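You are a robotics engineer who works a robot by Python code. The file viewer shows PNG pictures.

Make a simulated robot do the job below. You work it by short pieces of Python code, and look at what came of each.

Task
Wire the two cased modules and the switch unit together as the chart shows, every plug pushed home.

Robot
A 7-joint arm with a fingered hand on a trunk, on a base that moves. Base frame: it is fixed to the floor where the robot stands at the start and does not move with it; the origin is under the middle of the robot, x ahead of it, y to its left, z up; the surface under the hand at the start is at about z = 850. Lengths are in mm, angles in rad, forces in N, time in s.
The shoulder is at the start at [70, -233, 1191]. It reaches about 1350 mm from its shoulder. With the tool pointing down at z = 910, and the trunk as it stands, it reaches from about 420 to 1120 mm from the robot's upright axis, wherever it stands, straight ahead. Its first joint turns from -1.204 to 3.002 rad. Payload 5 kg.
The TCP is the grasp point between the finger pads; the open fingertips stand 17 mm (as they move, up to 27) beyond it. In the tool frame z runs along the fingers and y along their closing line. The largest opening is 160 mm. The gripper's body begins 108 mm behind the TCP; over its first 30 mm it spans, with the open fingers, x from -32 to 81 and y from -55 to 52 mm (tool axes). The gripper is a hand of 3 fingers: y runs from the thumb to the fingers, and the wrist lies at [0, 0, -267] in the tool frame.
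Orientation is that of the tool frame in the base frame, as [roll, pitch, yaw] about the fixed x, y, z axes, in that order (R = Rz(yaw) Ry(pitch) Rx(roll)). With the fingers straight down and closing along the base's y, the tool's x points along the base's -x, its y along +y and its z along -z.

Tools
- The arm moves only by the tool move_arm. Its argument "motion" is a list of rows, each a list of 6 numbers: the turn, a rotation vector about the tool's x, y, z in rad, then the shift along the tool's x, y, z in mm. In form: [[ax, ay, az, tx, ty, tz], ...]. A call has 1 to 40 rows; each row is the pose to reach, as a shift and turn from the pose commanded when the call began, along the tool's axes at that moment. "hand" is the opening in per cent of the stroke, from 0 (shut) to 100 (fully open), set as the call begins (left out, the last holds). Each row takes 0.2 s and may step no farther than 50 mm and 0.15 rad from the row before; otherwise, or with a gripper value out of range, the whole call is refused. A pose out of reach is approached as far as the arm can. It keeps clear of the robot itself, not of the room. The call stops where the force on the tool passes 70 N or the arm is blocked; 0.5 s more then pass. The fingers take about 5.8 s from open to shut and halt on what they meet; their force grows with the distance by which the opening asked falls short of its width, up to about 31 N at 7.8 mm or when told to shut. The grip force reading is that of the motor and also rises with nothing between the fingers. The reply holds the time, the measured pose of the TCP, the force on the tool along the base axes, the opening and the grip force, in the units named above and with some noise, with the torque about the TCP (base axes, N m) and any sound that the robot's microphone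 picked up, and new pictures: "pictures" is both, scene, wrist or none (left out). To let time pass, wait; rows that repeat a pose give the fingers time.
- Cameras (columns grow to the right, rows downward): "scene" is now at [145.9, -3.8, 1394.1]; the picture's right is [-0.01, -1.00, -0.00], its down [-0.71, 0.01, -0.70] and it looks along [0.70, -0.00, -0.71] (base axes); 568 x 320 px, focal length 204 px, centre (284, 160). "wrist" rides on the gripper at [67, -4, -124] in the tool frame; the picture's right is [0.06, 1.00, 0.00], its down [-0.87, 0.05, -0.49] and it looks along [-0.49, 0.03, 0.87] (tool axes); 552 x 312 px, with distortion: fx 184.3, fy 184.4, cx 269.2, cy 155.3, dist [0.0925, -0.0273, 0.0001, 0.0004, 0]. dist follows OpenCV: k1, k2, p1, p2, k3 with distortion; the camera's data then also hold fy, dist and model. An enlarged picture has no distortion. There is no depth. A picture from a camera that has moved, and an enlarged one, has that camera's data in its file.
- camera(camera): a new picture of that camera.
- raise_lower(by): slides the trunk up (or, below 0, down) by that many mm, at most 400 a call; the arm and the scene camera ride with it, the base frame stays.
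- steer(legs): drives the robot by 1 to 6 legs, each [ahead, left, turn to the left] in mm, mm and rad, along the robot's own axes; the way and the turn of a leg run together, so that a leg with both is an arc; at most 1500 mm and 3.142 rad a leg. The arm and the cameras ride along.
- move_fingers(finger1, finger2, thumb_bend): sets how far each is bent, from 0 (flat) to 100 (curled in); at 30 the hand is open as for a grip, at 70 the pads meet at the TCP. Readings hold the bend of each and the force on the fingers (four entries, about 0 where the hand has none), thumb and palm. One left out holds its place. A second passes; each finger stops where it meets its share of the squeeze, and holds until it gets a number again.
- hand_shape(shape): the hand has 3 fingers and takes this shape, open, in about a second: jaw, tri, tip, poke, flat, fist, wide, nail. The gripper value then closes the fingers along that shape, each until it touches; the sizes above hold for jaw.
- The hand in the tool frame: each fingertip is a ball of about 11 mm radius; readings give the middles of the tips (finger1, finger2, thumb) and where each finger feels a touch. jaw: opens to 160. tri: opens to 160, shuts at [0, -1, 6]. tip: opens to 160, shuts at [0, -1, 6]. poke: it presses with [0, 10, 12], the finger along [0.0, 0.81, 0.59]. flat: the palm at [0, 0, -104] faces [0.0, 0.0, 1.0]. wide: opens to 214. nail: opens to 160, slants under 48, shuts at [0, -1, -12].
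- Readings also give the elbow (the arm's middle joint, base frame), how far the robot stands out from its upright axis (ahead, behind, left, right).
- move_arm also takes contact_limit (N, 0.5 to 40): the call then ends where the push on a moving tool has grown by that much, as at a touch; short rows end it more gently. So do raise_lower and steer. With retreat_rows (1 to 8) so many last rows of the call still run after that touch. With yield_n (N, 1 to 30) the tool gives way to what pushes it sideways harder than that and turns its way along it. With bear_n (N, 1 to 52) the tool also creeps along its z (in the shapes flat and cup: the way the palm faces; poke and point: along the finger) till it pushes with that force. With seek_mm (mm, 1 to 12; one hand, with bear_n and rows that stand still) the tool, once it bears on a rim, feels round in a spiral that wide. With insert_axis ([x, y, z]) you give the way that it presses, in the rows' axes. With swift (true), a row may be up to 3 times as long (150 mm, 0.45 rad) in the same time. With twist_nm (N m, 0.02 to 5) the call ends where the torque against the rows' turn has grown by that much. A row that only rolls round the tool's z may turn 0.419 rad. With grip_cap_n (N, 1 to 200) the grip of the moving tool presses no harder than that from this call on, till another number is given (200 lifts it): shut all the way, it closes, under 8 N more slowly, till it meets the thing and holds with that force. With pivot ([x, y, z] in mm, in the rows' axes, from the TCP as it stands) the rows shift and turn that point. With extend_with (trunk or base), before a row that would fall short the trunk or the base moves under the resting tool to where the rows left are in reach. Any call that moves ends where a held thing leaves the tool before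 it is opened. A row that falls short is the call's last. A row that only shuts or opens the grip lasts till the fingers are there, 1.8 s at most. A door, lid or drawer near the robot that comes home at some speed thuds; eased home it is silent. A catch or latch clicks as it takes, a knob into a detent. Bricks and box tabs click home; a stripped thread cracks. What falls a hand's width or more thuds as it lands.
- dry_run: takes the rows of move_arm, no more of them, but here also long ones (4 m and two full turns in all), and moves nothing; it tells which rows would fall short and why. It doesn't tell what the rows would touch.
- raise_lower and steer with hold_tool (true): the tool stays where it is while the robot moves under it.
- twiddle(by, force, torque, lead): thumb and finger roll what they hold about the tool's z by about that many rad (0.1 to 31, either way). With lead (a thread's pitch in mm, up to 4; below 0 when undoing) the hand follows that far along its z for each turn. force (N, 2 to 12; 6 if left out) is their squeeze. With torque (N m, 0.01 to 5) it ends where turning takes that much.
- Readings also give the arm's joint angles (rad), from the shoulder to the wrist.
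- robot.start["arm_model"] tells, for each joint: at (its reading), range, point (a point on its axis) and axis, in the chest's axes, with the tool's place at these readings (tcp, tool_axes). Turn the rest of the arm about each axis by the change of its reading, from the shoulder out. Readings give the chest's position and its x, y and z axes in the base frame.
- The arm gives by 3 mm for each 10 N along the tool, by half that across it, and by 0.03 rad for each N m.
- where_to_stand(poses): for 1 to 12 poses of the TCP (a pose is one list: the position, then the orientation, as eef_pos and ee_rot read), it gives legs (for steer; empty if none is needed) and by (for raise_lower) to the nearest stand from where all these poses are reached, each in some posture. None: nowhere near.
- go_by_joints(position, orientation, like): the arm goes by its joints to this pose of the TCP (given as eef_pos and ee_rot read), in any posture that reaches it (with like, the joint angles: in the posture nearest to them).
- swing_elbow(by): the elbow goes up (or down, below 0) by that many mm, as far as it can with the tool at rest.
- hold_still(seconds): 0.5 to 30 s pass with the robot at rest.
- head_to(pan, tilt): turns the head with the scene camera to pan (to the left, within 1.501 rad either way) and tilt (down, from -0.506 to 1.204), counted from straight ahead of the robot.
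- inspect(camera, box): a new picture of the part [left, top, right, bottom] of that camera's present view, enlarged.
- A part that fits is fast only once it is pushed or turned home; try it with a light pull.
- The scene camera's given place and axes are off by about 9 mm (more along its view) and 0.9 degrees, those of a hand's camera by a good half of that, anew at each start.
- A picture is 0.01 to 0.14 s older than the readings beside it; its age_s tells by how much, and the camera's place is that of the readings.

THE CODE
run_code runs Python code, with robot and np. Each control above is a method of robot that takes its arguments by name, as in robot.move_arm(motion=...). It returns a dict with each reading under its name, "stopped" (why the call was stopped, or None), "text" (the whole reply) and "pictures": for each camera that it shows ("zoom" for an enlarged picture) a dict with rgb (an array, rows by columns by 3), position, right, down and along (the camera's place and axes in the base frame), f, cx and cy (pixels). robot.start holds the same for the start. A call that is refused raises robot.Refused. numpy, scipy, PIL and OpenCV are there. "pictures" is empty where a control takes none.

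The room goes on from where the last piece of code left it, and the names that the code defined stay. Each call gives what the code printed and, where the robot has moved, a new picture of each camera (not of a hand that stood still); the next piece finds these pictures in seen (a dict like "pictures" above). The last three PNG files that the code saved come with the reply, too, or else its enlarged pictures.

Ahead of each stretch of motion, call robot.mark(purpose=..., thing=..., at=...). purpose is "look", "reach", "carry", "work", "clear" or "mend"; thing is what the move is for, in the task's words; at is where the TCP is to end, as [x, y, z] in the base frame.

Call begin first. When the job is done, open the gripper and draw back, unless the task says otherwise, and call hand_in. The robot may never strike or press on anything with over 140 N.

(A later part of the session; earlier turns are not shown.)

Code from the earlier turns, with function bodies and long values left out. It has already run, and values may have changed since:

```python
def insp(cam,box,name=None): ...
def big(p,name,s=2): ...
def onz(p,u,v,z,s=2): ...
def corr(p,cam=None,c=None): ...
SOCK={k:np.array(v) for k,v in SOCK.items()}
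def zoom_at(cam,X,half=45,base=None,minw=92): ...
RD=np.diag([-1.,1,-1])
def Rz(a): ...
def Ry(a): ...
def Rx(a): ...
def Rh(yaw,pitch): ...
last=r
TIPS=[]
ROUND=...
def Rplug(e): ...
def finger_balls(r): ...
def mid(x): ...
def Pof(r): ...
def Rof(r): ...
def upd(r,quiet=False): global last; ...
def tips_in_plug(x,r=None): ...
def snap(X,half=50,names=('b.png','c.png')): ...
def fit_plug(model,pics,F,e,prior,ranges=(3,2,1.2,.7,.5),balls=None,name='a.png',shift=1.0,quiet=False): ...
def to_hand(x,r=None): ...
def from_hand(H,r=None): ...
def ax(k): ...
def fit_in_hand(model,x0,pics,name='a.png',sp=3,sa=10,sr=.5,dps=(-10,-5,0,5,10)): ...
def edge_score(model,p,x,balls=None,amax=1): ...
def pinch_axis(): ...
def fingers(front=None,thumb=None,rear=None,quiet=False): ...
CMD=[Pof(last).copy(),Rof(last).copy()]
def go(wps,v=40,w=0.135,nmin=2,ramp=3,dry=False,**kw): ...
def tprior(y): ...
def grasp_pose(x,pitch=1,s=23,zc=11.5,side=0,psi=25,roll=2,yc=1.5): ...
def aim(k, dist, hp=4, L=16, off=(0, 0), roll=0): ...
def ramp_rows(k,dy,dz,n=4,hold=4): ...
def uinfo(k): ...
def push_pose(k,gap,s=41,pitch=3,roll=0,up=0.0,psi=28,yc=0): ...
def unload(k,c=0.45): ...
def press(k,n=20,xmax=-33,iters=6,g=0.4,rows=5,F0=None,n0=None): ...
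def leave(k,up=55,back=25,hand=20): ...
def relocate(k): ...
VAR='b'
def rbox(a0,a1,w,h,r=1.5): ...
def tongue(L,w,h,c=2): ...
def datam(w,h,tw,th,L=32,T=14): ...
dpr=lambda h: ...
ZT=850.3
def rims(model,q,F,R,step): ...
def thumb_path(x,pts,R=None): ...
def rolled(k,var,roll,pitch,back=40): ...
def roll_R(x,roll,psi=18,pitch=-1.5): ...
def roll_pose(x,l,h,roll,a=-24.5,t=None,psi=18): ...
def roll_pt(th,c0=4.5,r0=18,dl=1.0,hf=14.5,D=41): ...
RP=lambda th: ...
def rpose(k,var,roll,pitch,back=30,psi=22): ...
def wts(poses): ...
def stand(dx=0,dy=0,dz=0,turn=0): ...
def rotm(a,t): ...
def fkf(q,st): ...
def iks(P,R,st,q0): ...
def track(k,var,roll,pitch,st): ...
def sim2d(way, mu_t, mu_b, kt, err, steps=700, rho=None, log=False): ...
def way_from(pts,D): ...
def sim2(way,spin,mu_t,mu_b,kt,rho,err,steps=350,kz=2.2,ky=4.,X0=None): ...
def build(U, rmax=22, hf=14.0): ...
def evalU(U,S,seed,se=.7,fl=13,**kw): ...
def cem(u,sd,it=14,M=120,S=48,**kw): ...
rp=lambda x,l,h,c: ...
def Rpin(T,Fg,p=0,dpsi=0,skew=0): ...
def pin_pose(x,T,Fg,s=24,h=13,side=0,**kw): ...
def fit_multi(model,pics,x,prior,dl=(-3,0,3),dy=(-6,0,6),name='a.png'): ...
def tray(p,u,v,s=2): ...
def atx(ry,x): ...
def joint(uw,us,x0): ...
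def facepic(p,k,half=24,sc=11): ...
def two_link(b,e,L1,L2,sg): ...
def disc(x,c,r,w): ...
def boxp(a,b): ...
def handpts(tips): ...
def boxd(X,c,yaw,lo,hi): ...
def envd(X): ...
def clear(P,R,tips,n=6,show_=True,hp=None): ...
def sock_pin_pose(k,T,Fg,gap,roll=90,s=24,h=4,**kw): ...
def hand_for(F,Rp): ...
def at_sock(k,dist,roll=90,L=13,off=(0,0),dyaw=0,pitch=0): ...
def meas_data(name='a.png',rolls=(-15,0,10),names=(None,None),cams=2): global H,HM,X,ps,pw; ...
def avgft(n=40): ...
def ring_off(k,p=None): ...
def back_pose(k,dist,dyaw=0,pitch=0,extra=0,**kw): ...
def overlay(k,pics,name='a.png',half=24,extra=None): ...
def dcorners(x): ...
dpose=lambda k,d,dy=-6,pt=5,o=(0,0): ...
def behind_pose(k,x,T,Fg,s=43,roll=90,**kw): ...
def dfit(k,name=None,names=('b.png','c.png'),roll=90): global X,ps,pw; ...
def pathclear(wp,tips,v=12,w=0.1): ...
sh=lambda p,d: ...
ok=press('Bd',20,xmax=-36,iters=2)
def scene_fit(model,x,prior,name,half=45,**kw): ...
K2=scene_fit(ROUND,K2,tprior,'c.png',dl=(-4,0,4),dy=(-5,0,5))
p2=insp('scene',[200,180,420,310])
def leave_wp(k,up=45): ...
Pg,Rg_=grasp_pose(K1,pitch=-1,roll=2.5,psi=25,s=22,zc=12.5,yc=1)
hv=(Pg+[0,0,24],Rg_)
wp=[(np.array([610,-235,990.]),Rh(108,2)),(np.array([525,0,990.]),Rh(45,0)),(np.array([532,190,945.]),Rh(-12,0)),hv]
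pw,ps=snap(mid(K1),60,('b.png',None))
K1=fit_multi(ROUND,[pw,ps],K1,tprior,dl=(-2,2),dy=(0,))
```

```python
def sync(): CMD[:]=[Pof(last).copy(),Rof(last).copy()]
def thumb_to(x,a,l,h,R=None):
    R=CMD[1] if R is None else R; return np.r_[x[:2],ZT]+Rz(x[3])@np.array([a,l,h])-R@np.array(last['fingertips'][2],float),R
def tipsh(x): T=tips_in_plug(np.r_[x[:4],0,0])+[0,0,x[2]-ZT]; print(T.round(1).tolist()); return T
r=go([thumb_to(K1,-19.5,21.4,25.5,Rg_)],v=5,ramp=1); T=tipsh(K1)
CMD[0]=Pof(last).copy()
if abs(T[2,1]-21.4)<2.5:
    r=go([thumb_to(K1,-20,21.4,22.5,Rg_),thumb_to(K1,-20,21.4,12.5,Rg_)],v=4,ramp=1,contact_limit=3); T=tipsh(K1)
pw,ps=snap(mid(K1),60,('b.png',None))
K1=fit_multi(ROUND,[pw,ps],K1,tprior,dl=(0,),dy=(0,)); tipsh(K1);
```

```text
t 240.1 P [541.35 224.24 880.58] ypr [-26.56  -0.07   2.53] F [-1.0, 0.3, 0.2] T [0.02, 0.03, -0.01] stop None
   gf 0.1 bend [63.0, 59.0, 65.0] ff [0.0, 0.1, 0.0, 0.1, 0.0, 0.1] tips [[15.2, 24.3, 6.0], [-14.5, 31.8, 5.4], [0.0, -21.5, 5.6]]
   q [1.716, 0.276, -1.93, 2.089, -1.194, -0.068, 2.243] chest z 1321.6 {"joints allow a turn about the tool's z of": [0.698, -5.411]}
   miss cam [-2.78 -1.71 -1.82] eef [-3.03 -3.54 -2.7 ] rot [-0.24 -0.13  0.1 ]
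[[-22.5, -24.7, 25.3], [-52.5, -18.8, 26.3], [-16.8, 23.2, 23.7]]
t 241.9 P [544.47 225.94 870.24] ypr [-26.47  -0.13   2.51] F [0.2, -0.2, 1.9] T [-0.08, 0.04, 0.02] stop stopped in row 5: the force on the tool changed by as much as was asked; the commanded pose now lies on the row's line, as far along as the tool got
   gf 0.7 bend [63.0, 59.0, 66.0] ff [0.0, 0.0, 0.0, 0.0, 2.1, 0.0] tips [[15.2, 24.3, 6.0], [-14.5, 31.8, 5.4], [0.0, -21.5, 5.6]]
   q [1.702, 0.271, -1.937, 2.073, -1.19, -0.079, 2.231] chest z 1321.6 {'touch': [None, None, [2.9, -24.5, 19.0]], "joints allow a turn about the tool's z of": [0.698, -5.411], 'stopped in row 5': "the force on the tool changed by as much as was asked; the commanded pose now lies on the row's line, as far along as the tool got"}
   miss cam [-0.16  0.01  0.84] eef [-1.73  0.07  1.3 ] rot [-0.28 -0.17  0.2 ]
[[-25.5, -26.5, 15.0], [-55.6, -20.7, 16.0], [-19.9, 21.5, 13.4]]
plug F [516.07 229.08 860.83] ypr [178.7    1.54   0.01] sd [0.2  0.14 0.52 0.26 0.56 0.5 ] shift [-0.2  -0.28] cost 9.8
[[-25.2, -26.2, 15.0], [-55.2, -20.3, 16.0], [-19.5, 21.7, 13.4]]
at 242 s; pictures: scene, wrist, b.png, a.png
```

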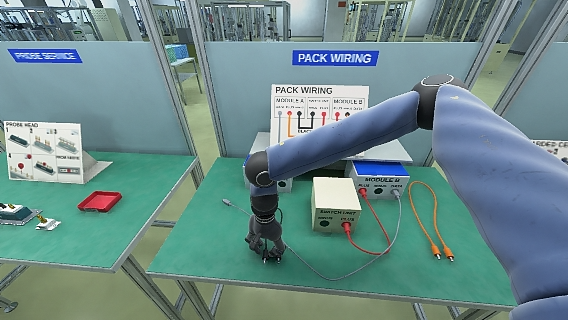

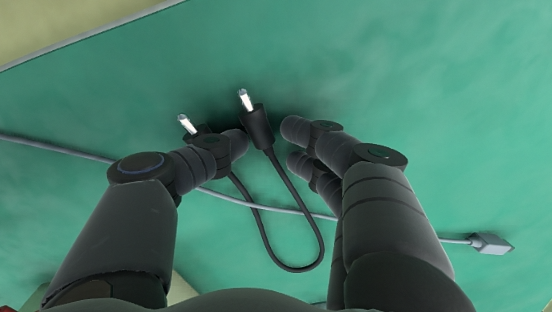

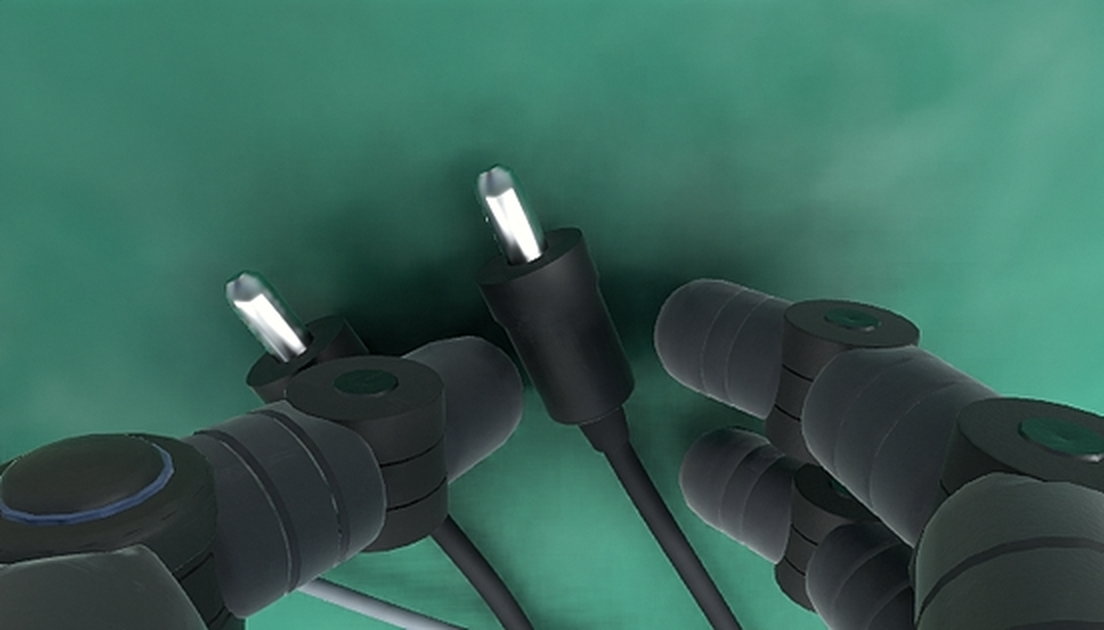

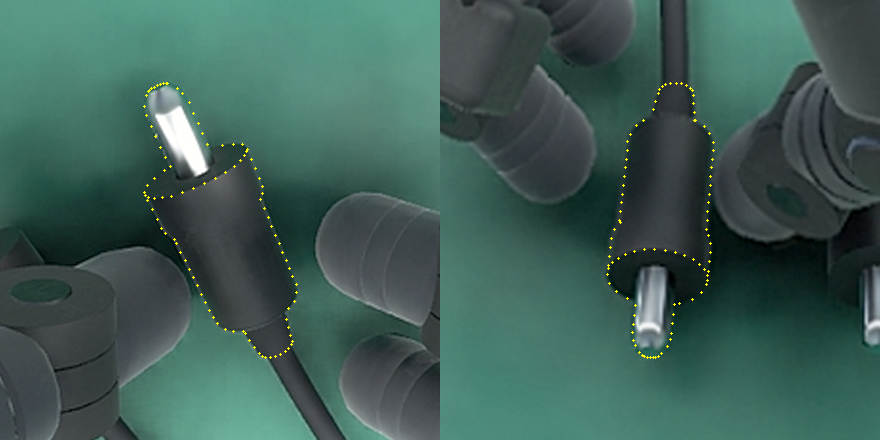

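```python
r=fingers(front=70.6,thumb=69.5)
pw,ps=snap(mid(K1),55,('b.png',None))
X=fit_in_hand(ROUND,K1,[pw,ps],sp=2.5); H=to_hand(X); HM=pinch_axis()[1]; print(tips_in_plug(X))
```

```text
t 243.2 P [545.09 226.81 870.39] ypr [-26.59  -0.05   2.73] F [0.6, 1.4, 3.7] T [0.1, 0.03, -0.02] stop None
   gf 7.3 bend [67.0, 59.0, 65.0] ff [9.2, 0.0, 0.1, 0.0, 5.6, 0.0] tips [[15.7, 16.0, 8.9], [-14.5, 31.8, 5.4], [0.1, -17.5, 1.1]]
   q [1.7, 0.272, -1.936, 2.073, -1.189, -0.08, 2.229] chest z 1321.6 {'mean force': [-0.2, 0.0, 4.08], 'touch': [[13.0, 10.1, 13.9], None, [4.5, -9.2, 4.6]]}
plug F [516.66 229.09 861.94] ypr [181.33   0.1   -0.  ] sd [0.27 0.18 0.82 0.27 0.55 0.5 ] shift [-0.38 -0.31] cost 5.3
[[-22.19 -18.9    0.34]
 [-56.17 -18.56   4.68]
 [-20.11  18.29   6.55]]
at 243 s; pictures: scene, wrist, b.png, a.png
```

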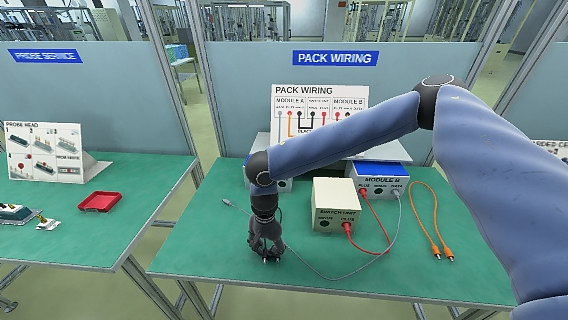

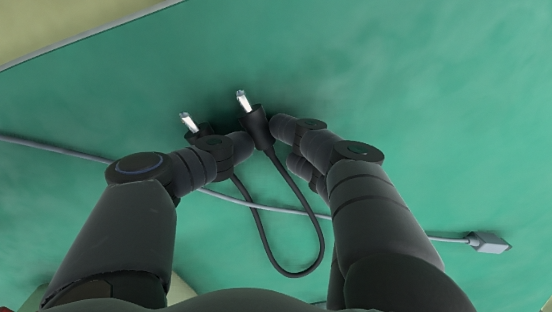

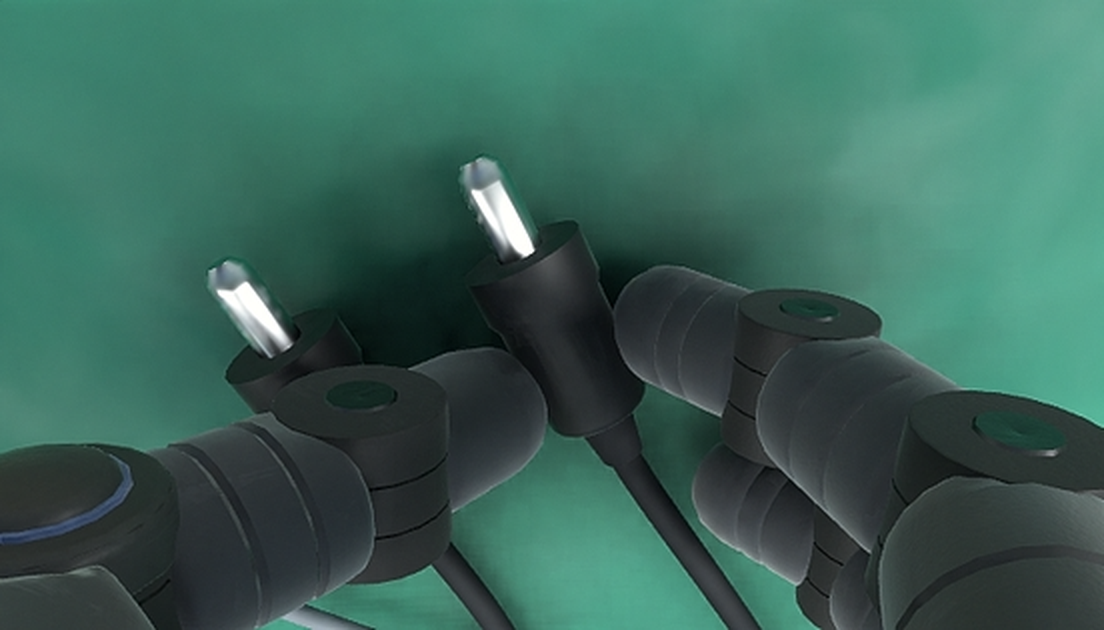

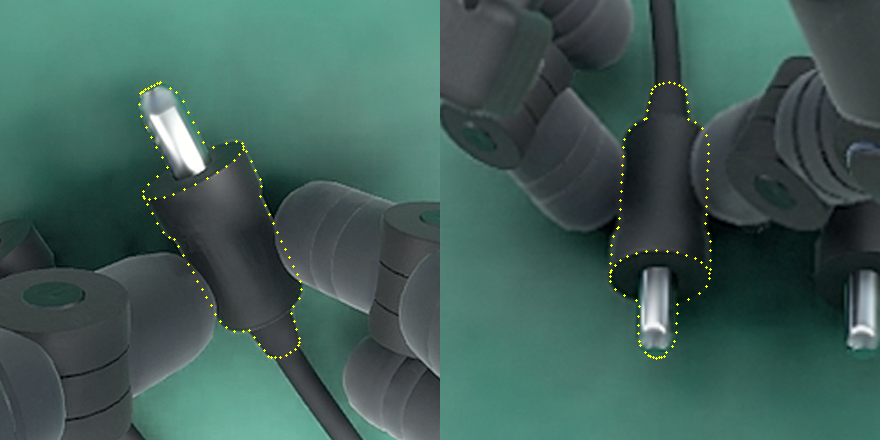

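```python
R0=CMD[1].copy()
wp=[(Pof(last)+[0,0,25],R0),(np.array([610,215,1090.]),R0)]
print(go(wp+[(np.array([650,150,1260.]),Rz(60)@R0)],dry=True))
robot.mark(purpose='carry',thing='black plug to the minus socket of the switch unit',at=[float(v) for v in aim('Sm',0)[0]])
r=go(wp,v=24,ramp=3)
p2=insp('scene',[190,100,400,300]); big(p2,'b.png')
```

```text
17 every row is in reach
True
t 246.5 P [ 610.47  213.68 1090.27] ypr [-26.56  -0.05   2.6 ] F [0.5, -0.6, 0.8] T [-0.02, -0.04, 0.02] stop stopped in row 13: the held thing left the tool; the commanded pose is now the measured one
   gf 0.0 bend [72.0, 59.0, 65.0] ff [0.0, 0.0, 0.0, 0.0, 0.1, 0.1] tips [[14.3, 3.5, 4.9], [-14.5, 31.8, 5.4], [0.3, -12.7, -1.4]]
   q [2.059, 0.318, -1.892, 2.011, -1.194, 0.321, 2.15] chest z 1322.1 {"joints allow a turn about the tool's z of": [0.873, -5.236], 'heard': 'thud', 'stopped in row 13': 'the held thing left the tool; the commanded pose is now the measured one'}
   miss cam [ 0.47 -1.32  0.27] eef [ 1.2 -0.5  0.3] rot [ 0.11  0.03 -0.09]
at 247 s; pictures: scene, wrist, b.png
```

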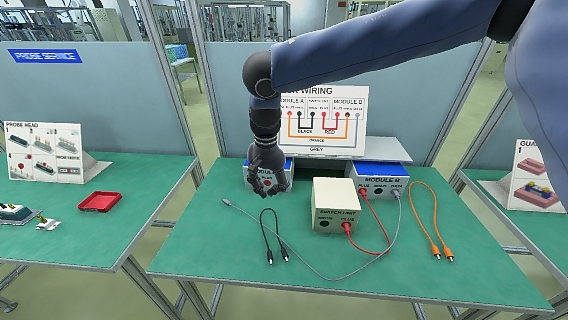

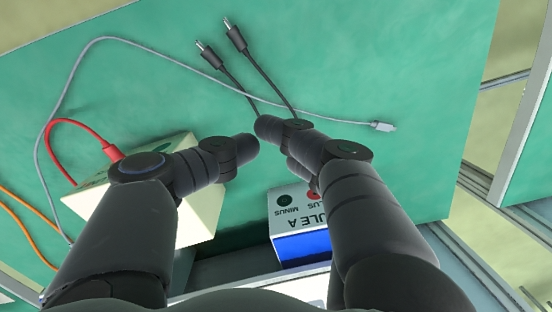

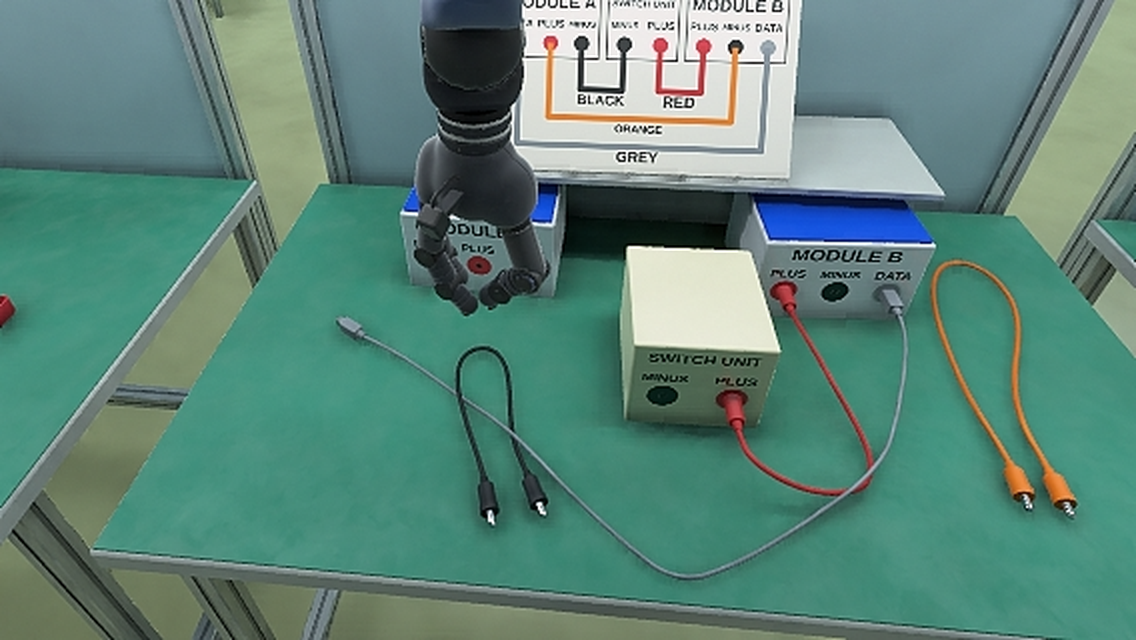

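```python
prev=None
for i,t in enumerate(TIPS[:110]):
    s=(t[0],tuple(t[1]),tuple((round(x[1]),round(x[2])) for x in t[2]))
    if s!=prev: print(i,*s,'gf',t[4])
    prev=s
```

```text
0 tip (62.0, 62.0, 62.0) ((26, 5), (27, 5), (-28, 5)) gf 0.1
1 tip (62.0, 62.0, 62.0) ((28, 6), (28, 6), (-28, 5)) gf 0.0
2 fingers (63.0, 80.0, 64.0) ((24, 6), (-7, -10), (-24, 4)) gf 0.0
3 fingers (63.0, 92.0, 64.0) ((24, 6), (-22, -34), (-24, 4)) gf 0.2
4 fingers (63.0, 92.0, 65.0) ((24, 6), (-22, -35), (-15, -3)) gf 0.1
6 fingers (63.0, 100.0, 65.0) ((24, 6), (-25, -52), (-15, -3)) gf 0.0
7 fingers (63.0, 100.0, 63.0) ((24, 6), (-25, -53), (-19, -4)) gf 0.1
8 fingers (63.0, 100.0, 43.0) ((24, 6), (-25, -53), (-40, -2)) gf 0.1
9 tip (54.0, 55.0, 54.0) ((42, 6), (42, 6), (-42, 4)) gf 0.0
10 fingers (63.0, 84.0, 54.0) ((25, 8), (-16, -19), (-42, 4)) gf 0.0
11 fingers (63.0, 99.0, 38.0) ((25, 8), (-26, -50), (-44, 4)) gf 0.0
12 fingers (63.0, 100.0, 65.0) ((25, 8), (-25, -52), (-15, -4)) gf 0.0
13 fingers (63.0, 86.0, 65.0) ((25, 8), (-16, -24), (-15, -4)) gf 0.1
14 fingers (63.0, 85.0, 65.0) ((25, 8), (-17, -19), (-18, -1)) gf 0.0
15 tip (61.0, 61.0, 60.0) ((29, 5), (29, 6), (-32, 5)) gf 0.0
16 fingers (63.0, 79.0, 64.0) ((25, 6), (-7, -8), (-24, 5)) gf 0.0
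17 fingers (63.0, 79.0, 64.0) ((25, 6), (-8, -7), (-24, 5)) gf 0.0
18 fingers (63.0, 79.0, 64.0) ((24, 7), (-8, -7), (-24, 5)) gf 2.2
19 fingers (68.0, 79.0, 65.0) ((14, 8), (-7, -8), (-21, 4)) gf 6.3
20 fingers (68.0, 79.0, 66.0) ((15, 7), (-7, -9), (-18, 3)) gf 10.6
21 fingers (68.0, 79.0, 66.0) ((15, 7), (-7, -8), (-18, 3)) gf 9.4
22 fingers (68.0, 79.0, 66.0) ((15, 7), (-7, -8), (-17, 3)) gf 10.4
28 fingers (68.0, 79.0, 66.0) ((15, 7), (-6, -8), (-17, 2)) gf 10.8
29 fingers (67.0, 78.0, 66.0) ((15, 7), (-6, -8), (-16, 2)) gf 11.4
30 fingers (69.0, 78.0, 69.0) ((14, 6), (-6, -7), (-17, 6)) gf 12.6
31 fingers (69.0, 78.0, 69.0) ((14, 6), (-6, -7), (-16, 5)) gf 13.5
32 fingers (69.0, 78.0, 69.0) ((13, 6), (-6, -7), (-16, 5)) gf 12.8
33 fingers (65.0, 79.0, 63.0) ((22, 6), (-8, -8), (-27, 5)) gf 0.1
34 fingers (65.0, 79.0, 63.0) ((22, 6), (-8, -8), (-26, 5)) gf 0.0
35 fingers (71.0, 79.0, 67.0) ((9, 4), (-6, -8), (-20, 5)) gf 0.4
36 fingers (71.0, 78.0, 68.0) ((9, 4), (-6, -7), (-17, 4)) gf 0.2
37 fingers (71.0, 78.0, 68.0) ((8, 6), (-6, -7), (-18, 6)) gf 5.1
38 fingers (71.0, 78.0, 69.0) ((8, 7), (-6, -7), (-18, 6)) gf 5.9
39 fingers (70.0, 78.0, 68.0) ((9, 6), (-6, -7), (-17, 6)) gf 11.7
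41 fingers (70.0, 78.0, 68.0) ((10, 6), (-6, -7), (-17, 6)) gf 10.9
42 fingers (70.0, 78.0, 68.0) ((9, 6), (-6, -7), (-17, 6)) gf 7.9
43 fingers (71.0, 78.0, 68.0) ((10, 5), (-6, -7), (-15, 5)) gf 8.1
44 fingers (73.0, 78.0, 68.0) ((5, 1), (-6, -7), (-18, 6)) gf 4.0
45 fingers (66.0, 79.0, 64.0) ((18, 6), (-7, -8), (-25, 5)) gf 0.0
46 fingers (66.0, 79.0, 64.0) ((18, 6), (-7, -8), (-24, 5)) gf 0.0
47 fingers (80.0, 63.0, 64.0) ((-10, -9), (24, 6), (-24, 5)) gf 0.0
48 fingers (81.0, 63.0, 64.0) ((-11, -12), (24, 6), (-24, 5)) gf 0.1
50 fingers (80.0, 71.0, 68.0) ((-10, -11), (9, 3), (-19, 7)) gf 13.8
51 fingers (81.0, 63.0, 63.0) ((-12, -12), (26, 3), (-33, 8)) gf 2.5
52 fingers (81.0, 62.0, 64.0) ((-12, -12), (26, 6), (-31, 8)) gf 0.0
53 fingers (61.0, 62.0, 64.0) ((29, 6), (26, 6), (-31, 8)) gf 0.1
54 tip (62.0, 62.0, 61.0) ((27, 6), (26, 6), (-28, 3)) gf 0.0
55 fingers (59.0, 62.0, 64.0) ((33, 7), (26, 6), (-22, 4)) gf 0.0
56 fingers (59.0, 62.0, 67.0) ((32, 7), (26, 6), (-22, 6)) gf 3.4
57 fingers (59.0, 68.0, 65.0) ((33, 6), (14, 8), (-19, 3)) gf 6.6
58 fingers (59.0, 64.0, 69.0) ((33, 6), (22, 9), (-9, 1)) gf 22.0
59 fingers (59.0, 63.0, 68.0) ((33, 6), (22, 10), (-8, 0)) gf 15.4
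62 fingers (58.0, 63.0, 68.0) ((34, 6), (22, 10), (-8, 0)) gf 16.3
63 fingers (59.0, 64.0, 70.0) ((33, 6), (19, 9), (-11, 6)) gf 13.2
64 fingers (59.0, 65.0, 70.0) ((33, 6), (19, 9), (-11, 6)) gf 13.8
67 fingers (59.0, 65.0, 70.0) ((33, 6), (19, 9), (-10, 6)) gf 12.3
68 fingers (59.0, 67.0, 70.0) ((33, 6), (16, 8), (-7, 5)) gf 10.9
69 fingers (59.0, 67.0, 70.0) ((33, 6), (16, 8), (-8, 4)) gf 11.4
70 tip (60.0, 60.0, 61.0) ((30, 7), (30, 6), (-30, 5)) gf 0.1
71 tip (60.0, 60.0, 61.0) ((30, 6), (30, 6), (-32, 5)) gf 0.0
73 fingers (57.0, 68.0, 70.0) ((36, 7), (16, 6), (-14, 5)) gf 0.7
74 fingers (57.0, 67.0, 69.0) ((36, 7), (15, 7), (-19, 8)) gf 3.9
75 tip (61.0, 64.0, 64.0) ((29, 7), (22, 7), (-24, 5)) gf 0.1
76 fingers (57.0, 70.0, 69.0) ((37, 7), (10, 7), (-12, 3)) gf 2.7
77 fingers (57.0, 68.0, 70.0) ((37, 7), (14, 7), (-13, 4)) gf 6.2
78 tip (62.0, 62.0, 62.0) ((25, 6), (26, 6), (-28, 5)) gf 0.0
80 fingers (63.0, 59.0, 65.0) ((24, 6), (32, 6), (-22, 5)) gf 0.0
81 fingers (63.0, 59.0, 65.0) ((24, 6), (32, 6), (-22, 4)) gf 0.9
82 fingers (63.0, 59.0, 66.0) ((24, 6), (34, 6), (-21, 5)) gf 1.2
83 fingers (67.0, 59.0, 70.0) ((15, 9), (34, 6), (-14, 8)) gf 10.2
84 fingers (67.0, 59.0, 70.0) ((15, 9), (34, 6), (-15, 8)) gf 8.0
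86 tip (61.0, 61.0, 61.0) ((28, 6), (29, 7), (-30, 5)) gf 0.1
87 tip (61.0, 61.0, 61.0) ((28, 6), (28, 7), (-30, 5)) gf 0.1
89 tip (61.0, 61.0, 62.0) ((28, 6), (28, 7), (-29, 5)) gf 0.0
90 tip (61.0, 61.0, 61.0) ((28, 6), (28, 7), (-29, 5)) gf 0.1
92 fingers (65.0, 59.0, 65.0) ((20, 6), (34, 7), (-20, 6)) gf 0.1
93 fingers (65.0, 59.0, 66.0) ((20, 6), (34, 7), (-20, 6)) gf 1.2
96 fingers (68.0, 62.0, 68.0) ((16, 6), (27, 7), (-16, 4)) gf 0.1
98 fingers (67.0, 62.0, 68.0) ((16, 7), (27, 7), (-16, 4)) gf 1.5
99 fingers (52.0, 39.0, 68.0) ((47, 7), (74, 4), (-16, 4)) gf 7.6
100 fingers (53.0, 39.0, 68.0) ((45, 7), (72, 6), (-16, 4)) gf 0.1
101 fingers (52.0, 39.0, 75.0) ((46, 6), (72, 6), (0, -2)) gf 0.0
103 fingers (52.0, 39.0, 73.0) ((46, 6), (72, 6), (0, 0)) gf 3.7
104 fingers (60.0, 39.0, 72.0) ((30, 9), (72, 6), (2, 0)) gf 9.5
105 fingers (61.0, 39.0, 70.0) ((28, 8), (72, 6), (-2, 2)) gf 5.6
106 fingers (60.0, 52.0, 75.0) ((29, 8), (47, 6), (1, -4)) gf 7.6
at 247 s; pictures: none, as the robot has not moved
```

```python
def guess(p,uv_tip,uv_boot,s=2):
    q=corr(p); a=onz(q,*uv_tip,ZT+10,s); b=onz(q,*uv_boot,ZT+9,s); d=a-b; d/=np.linalg.norm(d); c=(a+b)/2
    return np.r_[c+d*13,np.degrees(np.arctan2(d[1],d[0]))%360,1,0]
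p2['cam']='scene'
K1=guess(p2,(493,524),(483,473)); K2=guess(p2,(545,514),(525,467))
K2=fit_multi(ROUND,snap(mid(K2),45,(None,None)),K2,tprior,name=None); K1=fit_multi(ROUND,snap(mid(K1),45,(None,None)),K1,tprior,name=None)
print('K2 in K1',Rz(K1[3]).T@(mid(K2)-K1[:3]))
def R3(x,psi=2,roll=1.5,pitch=0): return Rz(x[3])@Rx(roll*(1 if VAR=='a' else -1))@Ry(-pitch)@Rz(psi if VAR=='a' else 180-psi)@RD
def th_pose(x,a,l,h,R,t=(0,-24,5)): return np.r_[x[:2],ZT]+Rz(x[3])@np.array([a,l*(1 if VAR=='b' else -1),h])-R@np.array(t,float),R
Rg_=R3(K1,roll=0.5); sync()
wp=[th_pose(K1,-19,22,80,Rg_),th_pose(K1,-19,22,36,Rg_)]
robot.mark(purpose='mend',thing='black plug: pick it up again',at=[float(v) for v in th_pose(K1,-19,22,13,Rg_)[0]])
r=go(wp,v=32,hand=17)
pw,ps=snap(mid(K1),60,('b.png',None))
K1=fit_multi(ROUND,[pw,ps],K1,tprior,dl=(-2,2),dy=(0,)); tipsh(K1);
```

```text
plug F [524.54 157.51 860.42] ypr [200.23   1.12  -0.02] sd [0.26 0.26 1.09 0.55 2.06 0.5 ] shift [-0.4   0.35] cost 6.0
plug F [515.93 209.75 861.81] ypr [191.92   3.76  -0.02] sd [0.29 0.16 1.02 0.39 1.89 0.5 ] shift [-0.56  0.36] cost 6.9
K2 in K1 [-9.5  51.16 -1.62]
t 249.0 P [535.78 216.69 891.97] ypr [ 9.88 -0.22  0.3 ] F [0.2, 0.5, 1.1] T [-0.02, 0.01, 0.0] stop None
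   gf 0.1 bend [63.0, 63.0, 63.0] ff [0.0, 0.1, 0.0, 0.0, 0.1, 0.0] tips [[15.3, 23.3, 5.5], [-15.2, 24.8, 5.9], [-0.2, -25.1, 5.0]]
   q [1.848, 0.222, -2.063, 2.103, -1.065, 0.019, 1.646] chest z 1322.3 {"joints allow a turn about the tool's z of": [1.396, -4.712]}
   miss cam [0.84 0.94 0.47] eef [ 1.76 -0.65  0.79] rot [-0.16 -0.26 -0.04]
plug F [515.35 210.9  862.09] ypr [191.18   4.65   0.02] sd [0.38 0.14 0.91 0.33 1.59 0.5 ] shift [0.01 0.2 ] cost 7.1
[[-6.4, -25.4, 36.2], [-36.9, -26.2, 36.0], [-20.8, 23.4, 36.5]]
at 249 s; pictures: scene, wrist, b.png, a.png
```

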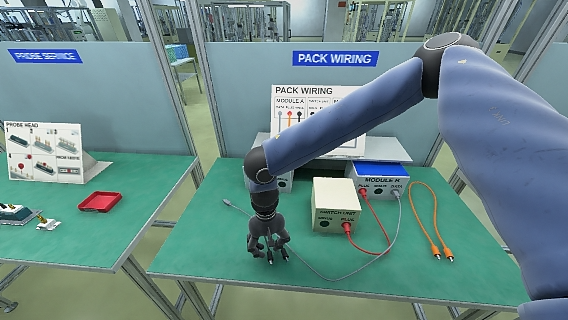

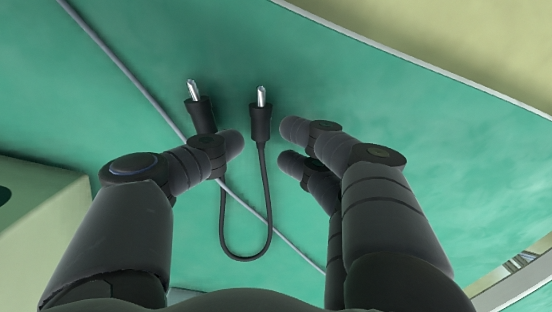

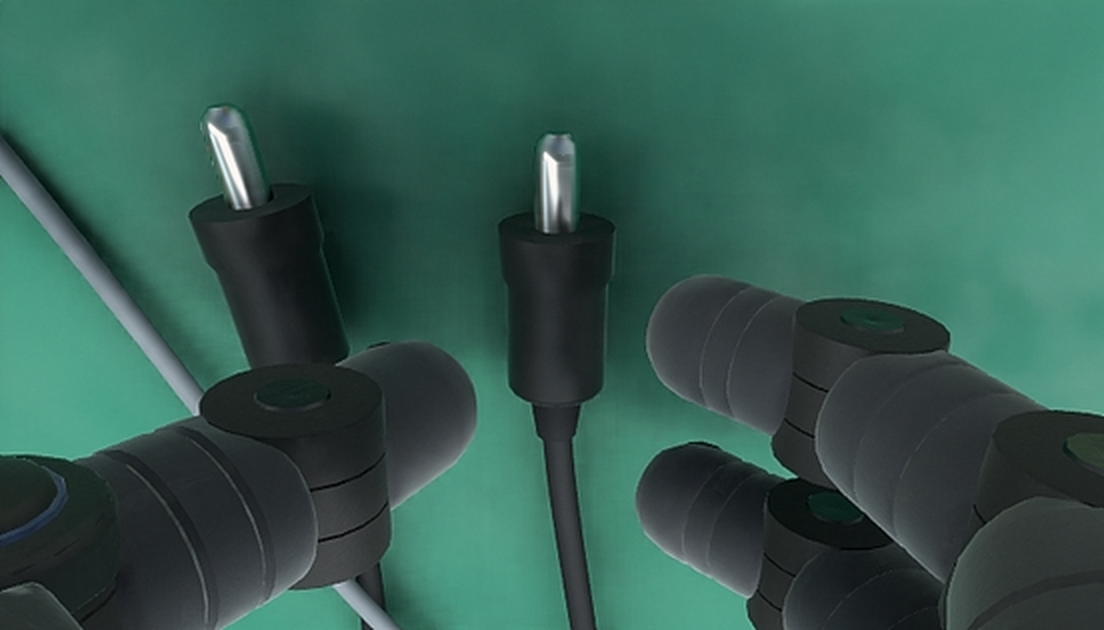

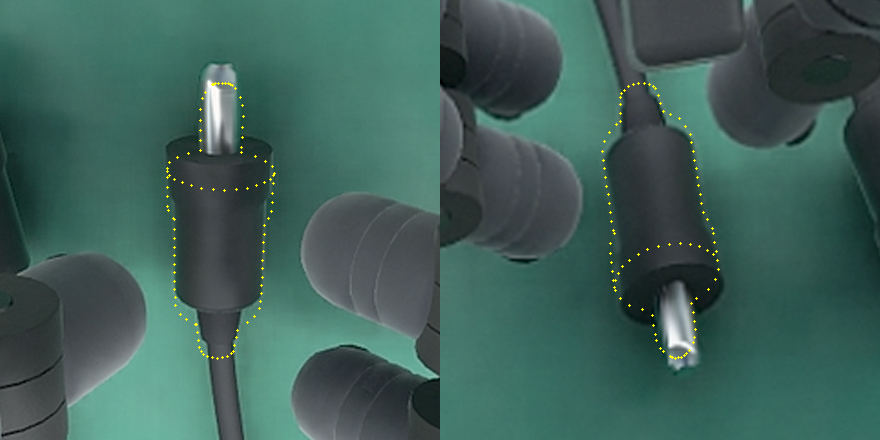

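```python
def fit_multi(model,pics,x,prior,dl=(-2,2),dy=(0,),da=(-4,0,4),name='a.png'):
    B=finger_balls(last); best=None; x=np.array(x,float)
    for l in dl:
      for a in da:
        for y in dy:
            c=x[:3]-Rplug(x[3:])[:,0]*(16-a)+Rz(x[3])[:,1]*l; e=x[3:]+[y,0,0]
            xx=fit_plug(model,pics,c+Rplug(e)[:,0]*16,e,prior,ranges=(2.5,1.5,1,.6),balls=B,name=None,quiet=True); s=sum(edge_score(model,p,xx,B)*w for p,w in zip(pics,(1,.3)))
            if best is None or s>best[0]: best=(s,xx)
    return fit_plug(model,pics,best[1][:3],best[1][3:],prior,ranges=(1,.5),balls=B,name=name)
K1=fit_multi(ROUND,[pw,ps],np.r_[K1[:2],860.5,K1[3],1.5,0],tprior,dl=(0,),da=(0,3,5,7)); tipsh(K1)
Rg_=R3(K1,psi=2,roll=1)
r=go([thumb_to(K1,-18.5,23.3,25,Rg_)],v=6,ramp=1); T=tipsh(K1); CMD[0]=Pof(last).copy()
r=go([thumb_to(K1,-18.5,23.3,22,Rg_),thumb_to(K1,-18.5,23.3,12.5,Rg_)],v=4,ramp=1,contact_limit=2.5); T=tipsh(K1)
pw,ps=snap(mid(K1),60,('b.png',None))
K1=fit_multi(ROUND,[pw,ps],K1,tprior,dl=(0,),da=(-2,0,2)); tipsh(K1);
```

```text
plug F [511.96 209.81 860.41] ypr [192.19   1.16  -0.  ] sd [0.21 0.12 0.54 0.26 0.58 0.5 ] shift [ 0.07 -0.57] cost 11.0
[[-10.4, -25.6, 36.2], [-40.9, -25.9, 36.0], [-23.9, 23.4, 36.5]]
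t 250.3 P [531.42 215.4  879.91] ypr [10.35 -0.21  0.81] F [-0.1, -0.3, -0.5] T [0.0, 0.01, 0.04] stop None
   gf 0.1 bend [63.0, 63.0, 63.0] ff [0.0, 0.0, 0.0, 0.0, 0.1, 0.0] tips [[15.3, 23.3, 5.5], [-15.2, 24.8, 5.9], [-0.2, -25.1, 5.0]]
   q [1.829, 0.223, -2.07, 2.108, -1.054, -0.007, 1.637] chest z 1322.2 {"joints allow a turn about the tool's z of": [1.396, -4.712]}
   miss cam [ 1.08 -0.12 -0.83] eef [ 0.36 -0.22 -2.24] rot [-0.14 -0.27  0.15]
[[-5.7, -25.2, 24.4], [-36.2, -25.7, 24.1], [-19.6, 23.7, 24.3]]
t 251.8 P [529.6  215.82 869.4 ] ypr [10.34 -0.11  0.84] F [0.6, -0.2, 0.2] T [-0.02, -0.04, 0.0] stop stopped in row 4: the force on the tool changed by as much as was asked; the commanded pose now lies on the row's line, as far along as the tool got
   gf 0.1 bend [63.0, 63.0, 63.0] ff [0.0, 0.0, 0.0, 0.1, 0.9, 0.1] tips [[15.3, 23.3, 5.5], [-15.2, 24.8, 5.9], [-0.2, -25.1, 5.0]]
   q [1.813, 0.222, -2.077, 2.105, -1.052, -0.023, 1.635] chest z 1322.2 {'touch': [None, None, [3.6, -29.1, 18.7]], "joints allow a turn about the tool's z of": [1.396, -4.712], 'stopped in row 4': "the force on the tool changed by as much as was asked; the commanded pose now lies on the row's line, as far along as the tool got"}
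   miss cam [-0.74  0.3   1.16] eef [-1.44  0.28  1.56] rot [-0.14 -0.17  0.15]
[[-4.0, -26.0, 13.9], [-34.5, -26.5, 13.6], [-17.9, 22.9, 13.7]]
plug F [512.89 209.29 860.57] ypr [192.39   1.13   0.01] sd [0.26 0.12 0.54 0.28 0.63 0.5 ] shift [-0.23  0.17] cost 8.4
[[-3.3, -26.7, 13.9], [-33.8, -27.1, 13.6], [-17.0, 22.2, 13.7]]
at 252 s; pictures: scene, wrist, b.png, a.png
```

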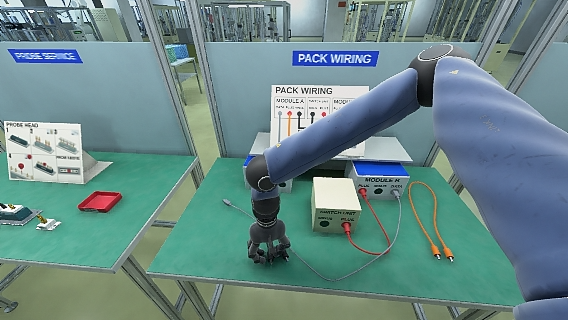

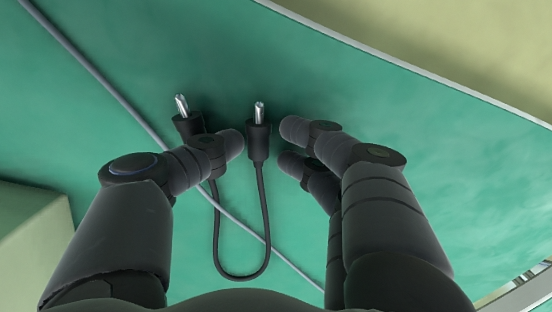

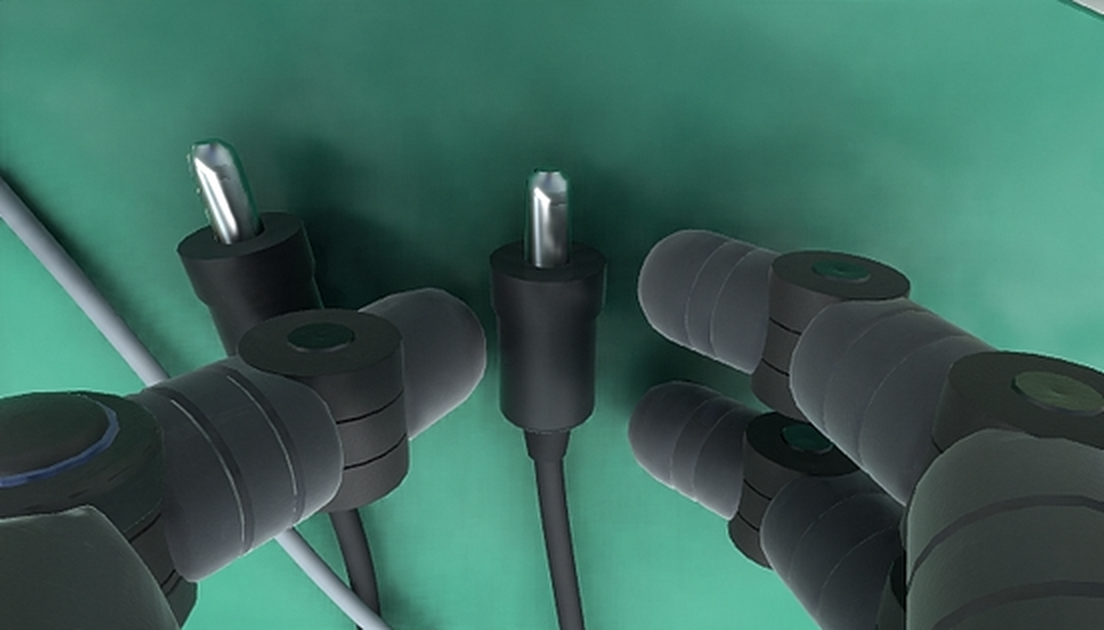

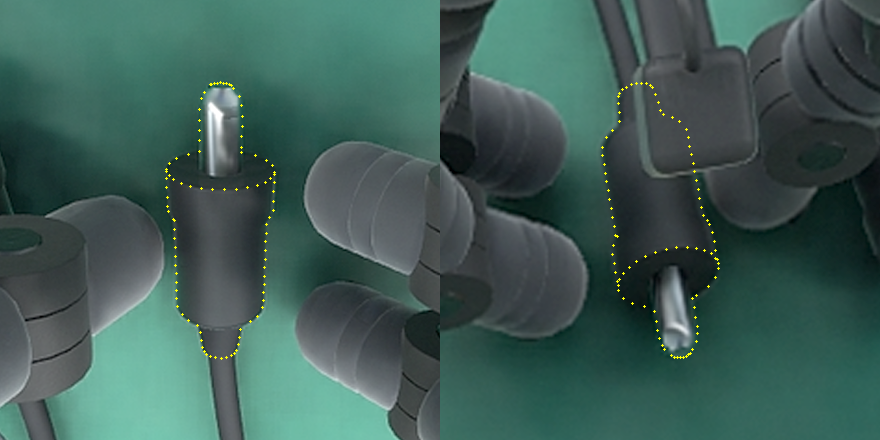

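```python
r=upd(robot.move_arm(motion=[[0,0,0,0,0,0]],hand=0,grip_cap_n=14))
pw,ps=snap(mid(K1),55,('b.png',None))
X=fit_in_hand(ROUND,K1,[pw,ps],sp=2.5); H=to_hand(X); HM=pinch_axis()[1]; print(tips_in_plug(X))
```

```text
t 253.3 P [529.1  214.97 867.87] ypr [10.38  0.37  1.02] F [0.0, -1.1, -0.4] T [0.04, 0.01, 0.0] stop None
   gf 13.5 bend [67.0, 67.0, 66.0] ff [6.3, 6.0, 0.0, 0.0, 12.6, 0.0] tips [[14.9, 17.4, 5.7], [-14.9, 16.5, 6.2], [0.3, -19.9, 4.4]]
   q [1.812, 0.223, -2.077, 2.1, -1.051, -0.014, 1.628] chest z 1322.2 {'mean force': [0.18, -0.44, 1.12], 'touch': [[15.2, 9.4, 6.5], [-11.6, 9.1, 6.7], [1.5, -9.3, 5.2]], "joints allow a turn about the tool's z of": [1.396, -4.712]}
plug F [510.93 210.37 861.39] ypr [193.16   1.63  -0.01] sd [0.41 0.15 0.99 0.37 0.75 0.5 ] shift [-0.29 -0.22] cost 4.2
[[ -4.64 -18.54   1.31]
 [-34.37 -16.2    1.45]
 [-17.4   19.44   2.22]]
at 253 s; pictures: scene, wrist, b.png, a.png
```

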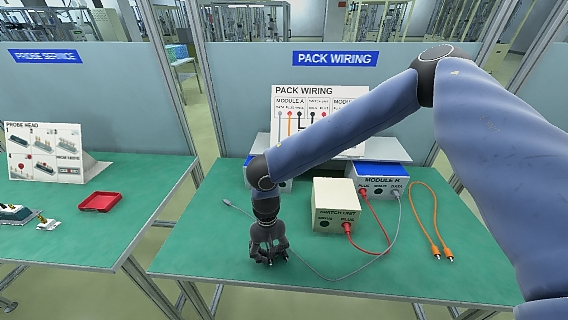

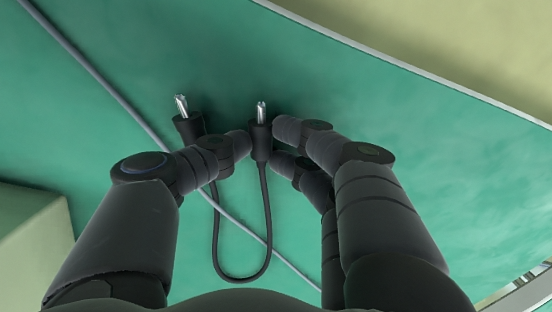

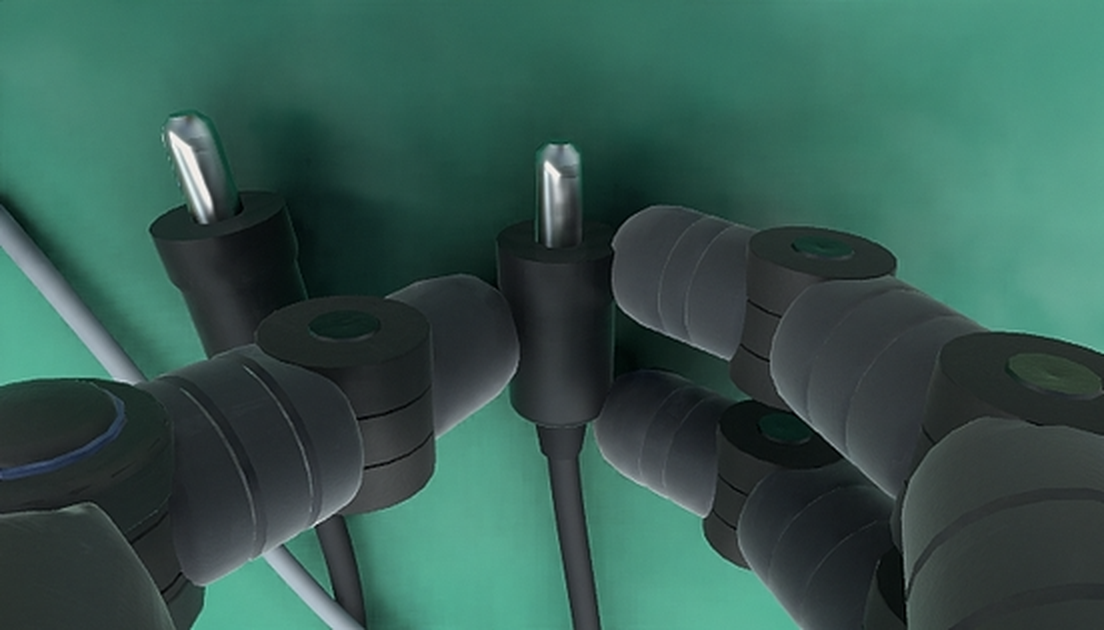

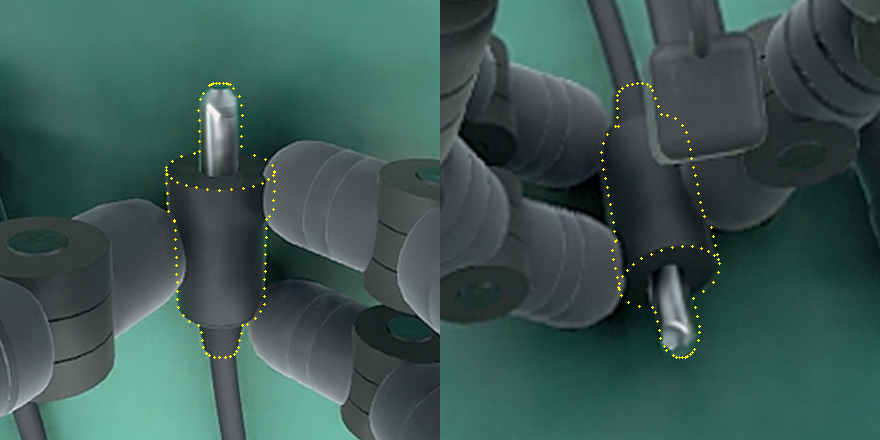

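```python
sync(); R0=CMD[1].copy()
robot.mark(purpose='carry',thing='black plug to the minus socket of the switch unit',at=[float(v) for v in aim('Sm',0)[0]])
r=go([(Pof(last)+[0,0,25],R0),(np.array([600,195,1110.]),R0)],v=24,ramp=3)
p2=insp('scene',[190,100,400,300]); big(p2,'b.png')
def inhand(name=None):
    global X,H
    x0=from_hand(H); X=fit_in_hand(ROUND,x0,[zoom_at('wrist',mid(x0),48)],name=name,sp=1.5,dps=(-5,0,5)); H=to_hand(X); print([(H[1].T@(np.array(t)-H[0])).round(1).tolist() for t in last['fingertips']])
inhand()
```

```text
t 256.6 P [ 599.13  194.98 1111.13] ypr [10.22  0.41  1.11] F [-0.3, 0.3, -0.8] T [-0.03, 0.03, 0.04] stop None
   gf 14.3 bend [67.0, 67.0, 66.0] ff [6.5, 5.6, 0.0, 0.0, 12.4, 0.0] tips [[14.9, 17.4, 5.7], [-14.9, 16.5, 6.2], [0.3, -19.9, 4.4]]
   q [2.115, 0.335, -1.911, 2.03, -1.19, 0.396, 1.501] chest z 1322.3 {'touch': [[16.2, 8.9, 6.8], [-11.8, 9.2, 6.9], [0.5, -9.8, 5.9]], "joints allow a turn about the tool's z of": [1.396, -4.712]}
   miss cam [-0.87 -0.02  1.13] eef [-2.  -0.8  1.3] rot [ 0.08  0.05 -0.16]
plug F [ 579.7   189.01 1104.37] ypr [-166.77    1.95   -0.09] sd [0.35 0.13 0.83 0.35 0.74 0.5 ] shift [] cost 2.5
[[-6.2, -19.6, 1.7], [-36.0, -17.2, 2.0], [-18.8, 18.4, 2.7]]
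at 257 s; pictures: scene, wrist, b.png
```

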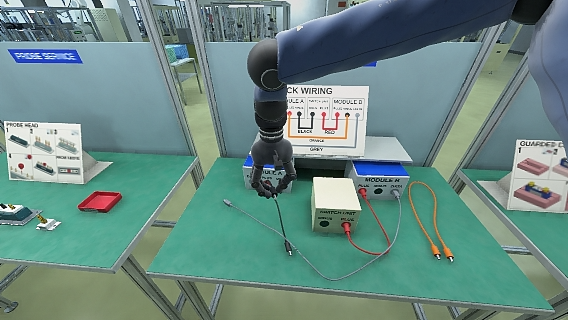

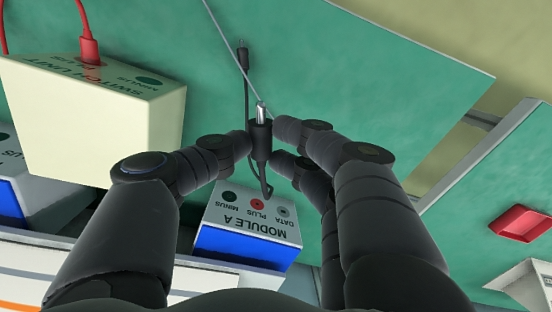

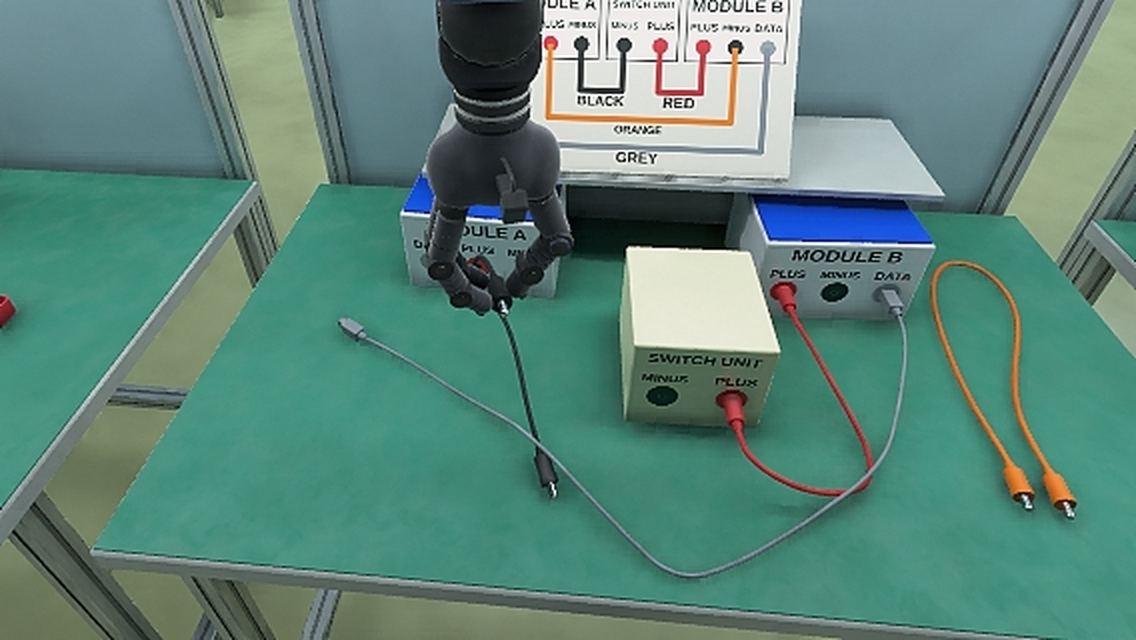

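```python
wp=[(np.array([690,190,1240.]),R0)]; assert go(wp,dry=True)
r=go(wp,v=22,ramp=3)
p2=insp('scene',[190,100,400,300]); big(p2,'b.png')
inhand()
```

```text
7 every row is in reach
t 259.5 P [ 688.84  189.59 1241.56] ypr [10.38  0.02  1.02] F [-0.1, -1.1, -0.7] T [0.0, 0.0, 0.01] stop stopped in row 10: the held thing left the tool; the commanded pose is now the measured one
   gf 7.7 bend [71.0, 70.0, 70.0] ff [0.0, 0.0, 0.0, 0.0, 0.1, 0.0] tips [[14.2, 8.3, 6.9], [-15.2, 9.0, 6.4], [0.4, -9.2, 4.7]]
   q [2.292, 0.283, -1.997, 1.761, -1.222, 0.639, 1.264] chest z 1324.7 {"joints allow a turn about the tool's z of": [1.745, -4.538], 'heard': 'thud', 'stopped in row 10': 'the held thing left the tool; the commanded pose is now the measured one'}
   miss cam [-1.16 -0.41  1.56] eef [-2.4  0.3  1.8] rot [ 0.06 -0.34 -0.01]
plug F [ 671.54  180.1  1234.71] ypr [-157.74    0.11    0.02] sd [0.86 0.48 1.66 1.55 2.24 0.5 ] shift [] cost 1.0
[[-7.4, -13.4, 0.1], [-36.4, -8.0, 0.7], [-17.3, 6.6, 2.0]]
at 259 s; pictures: scene, wrist, b.png
```

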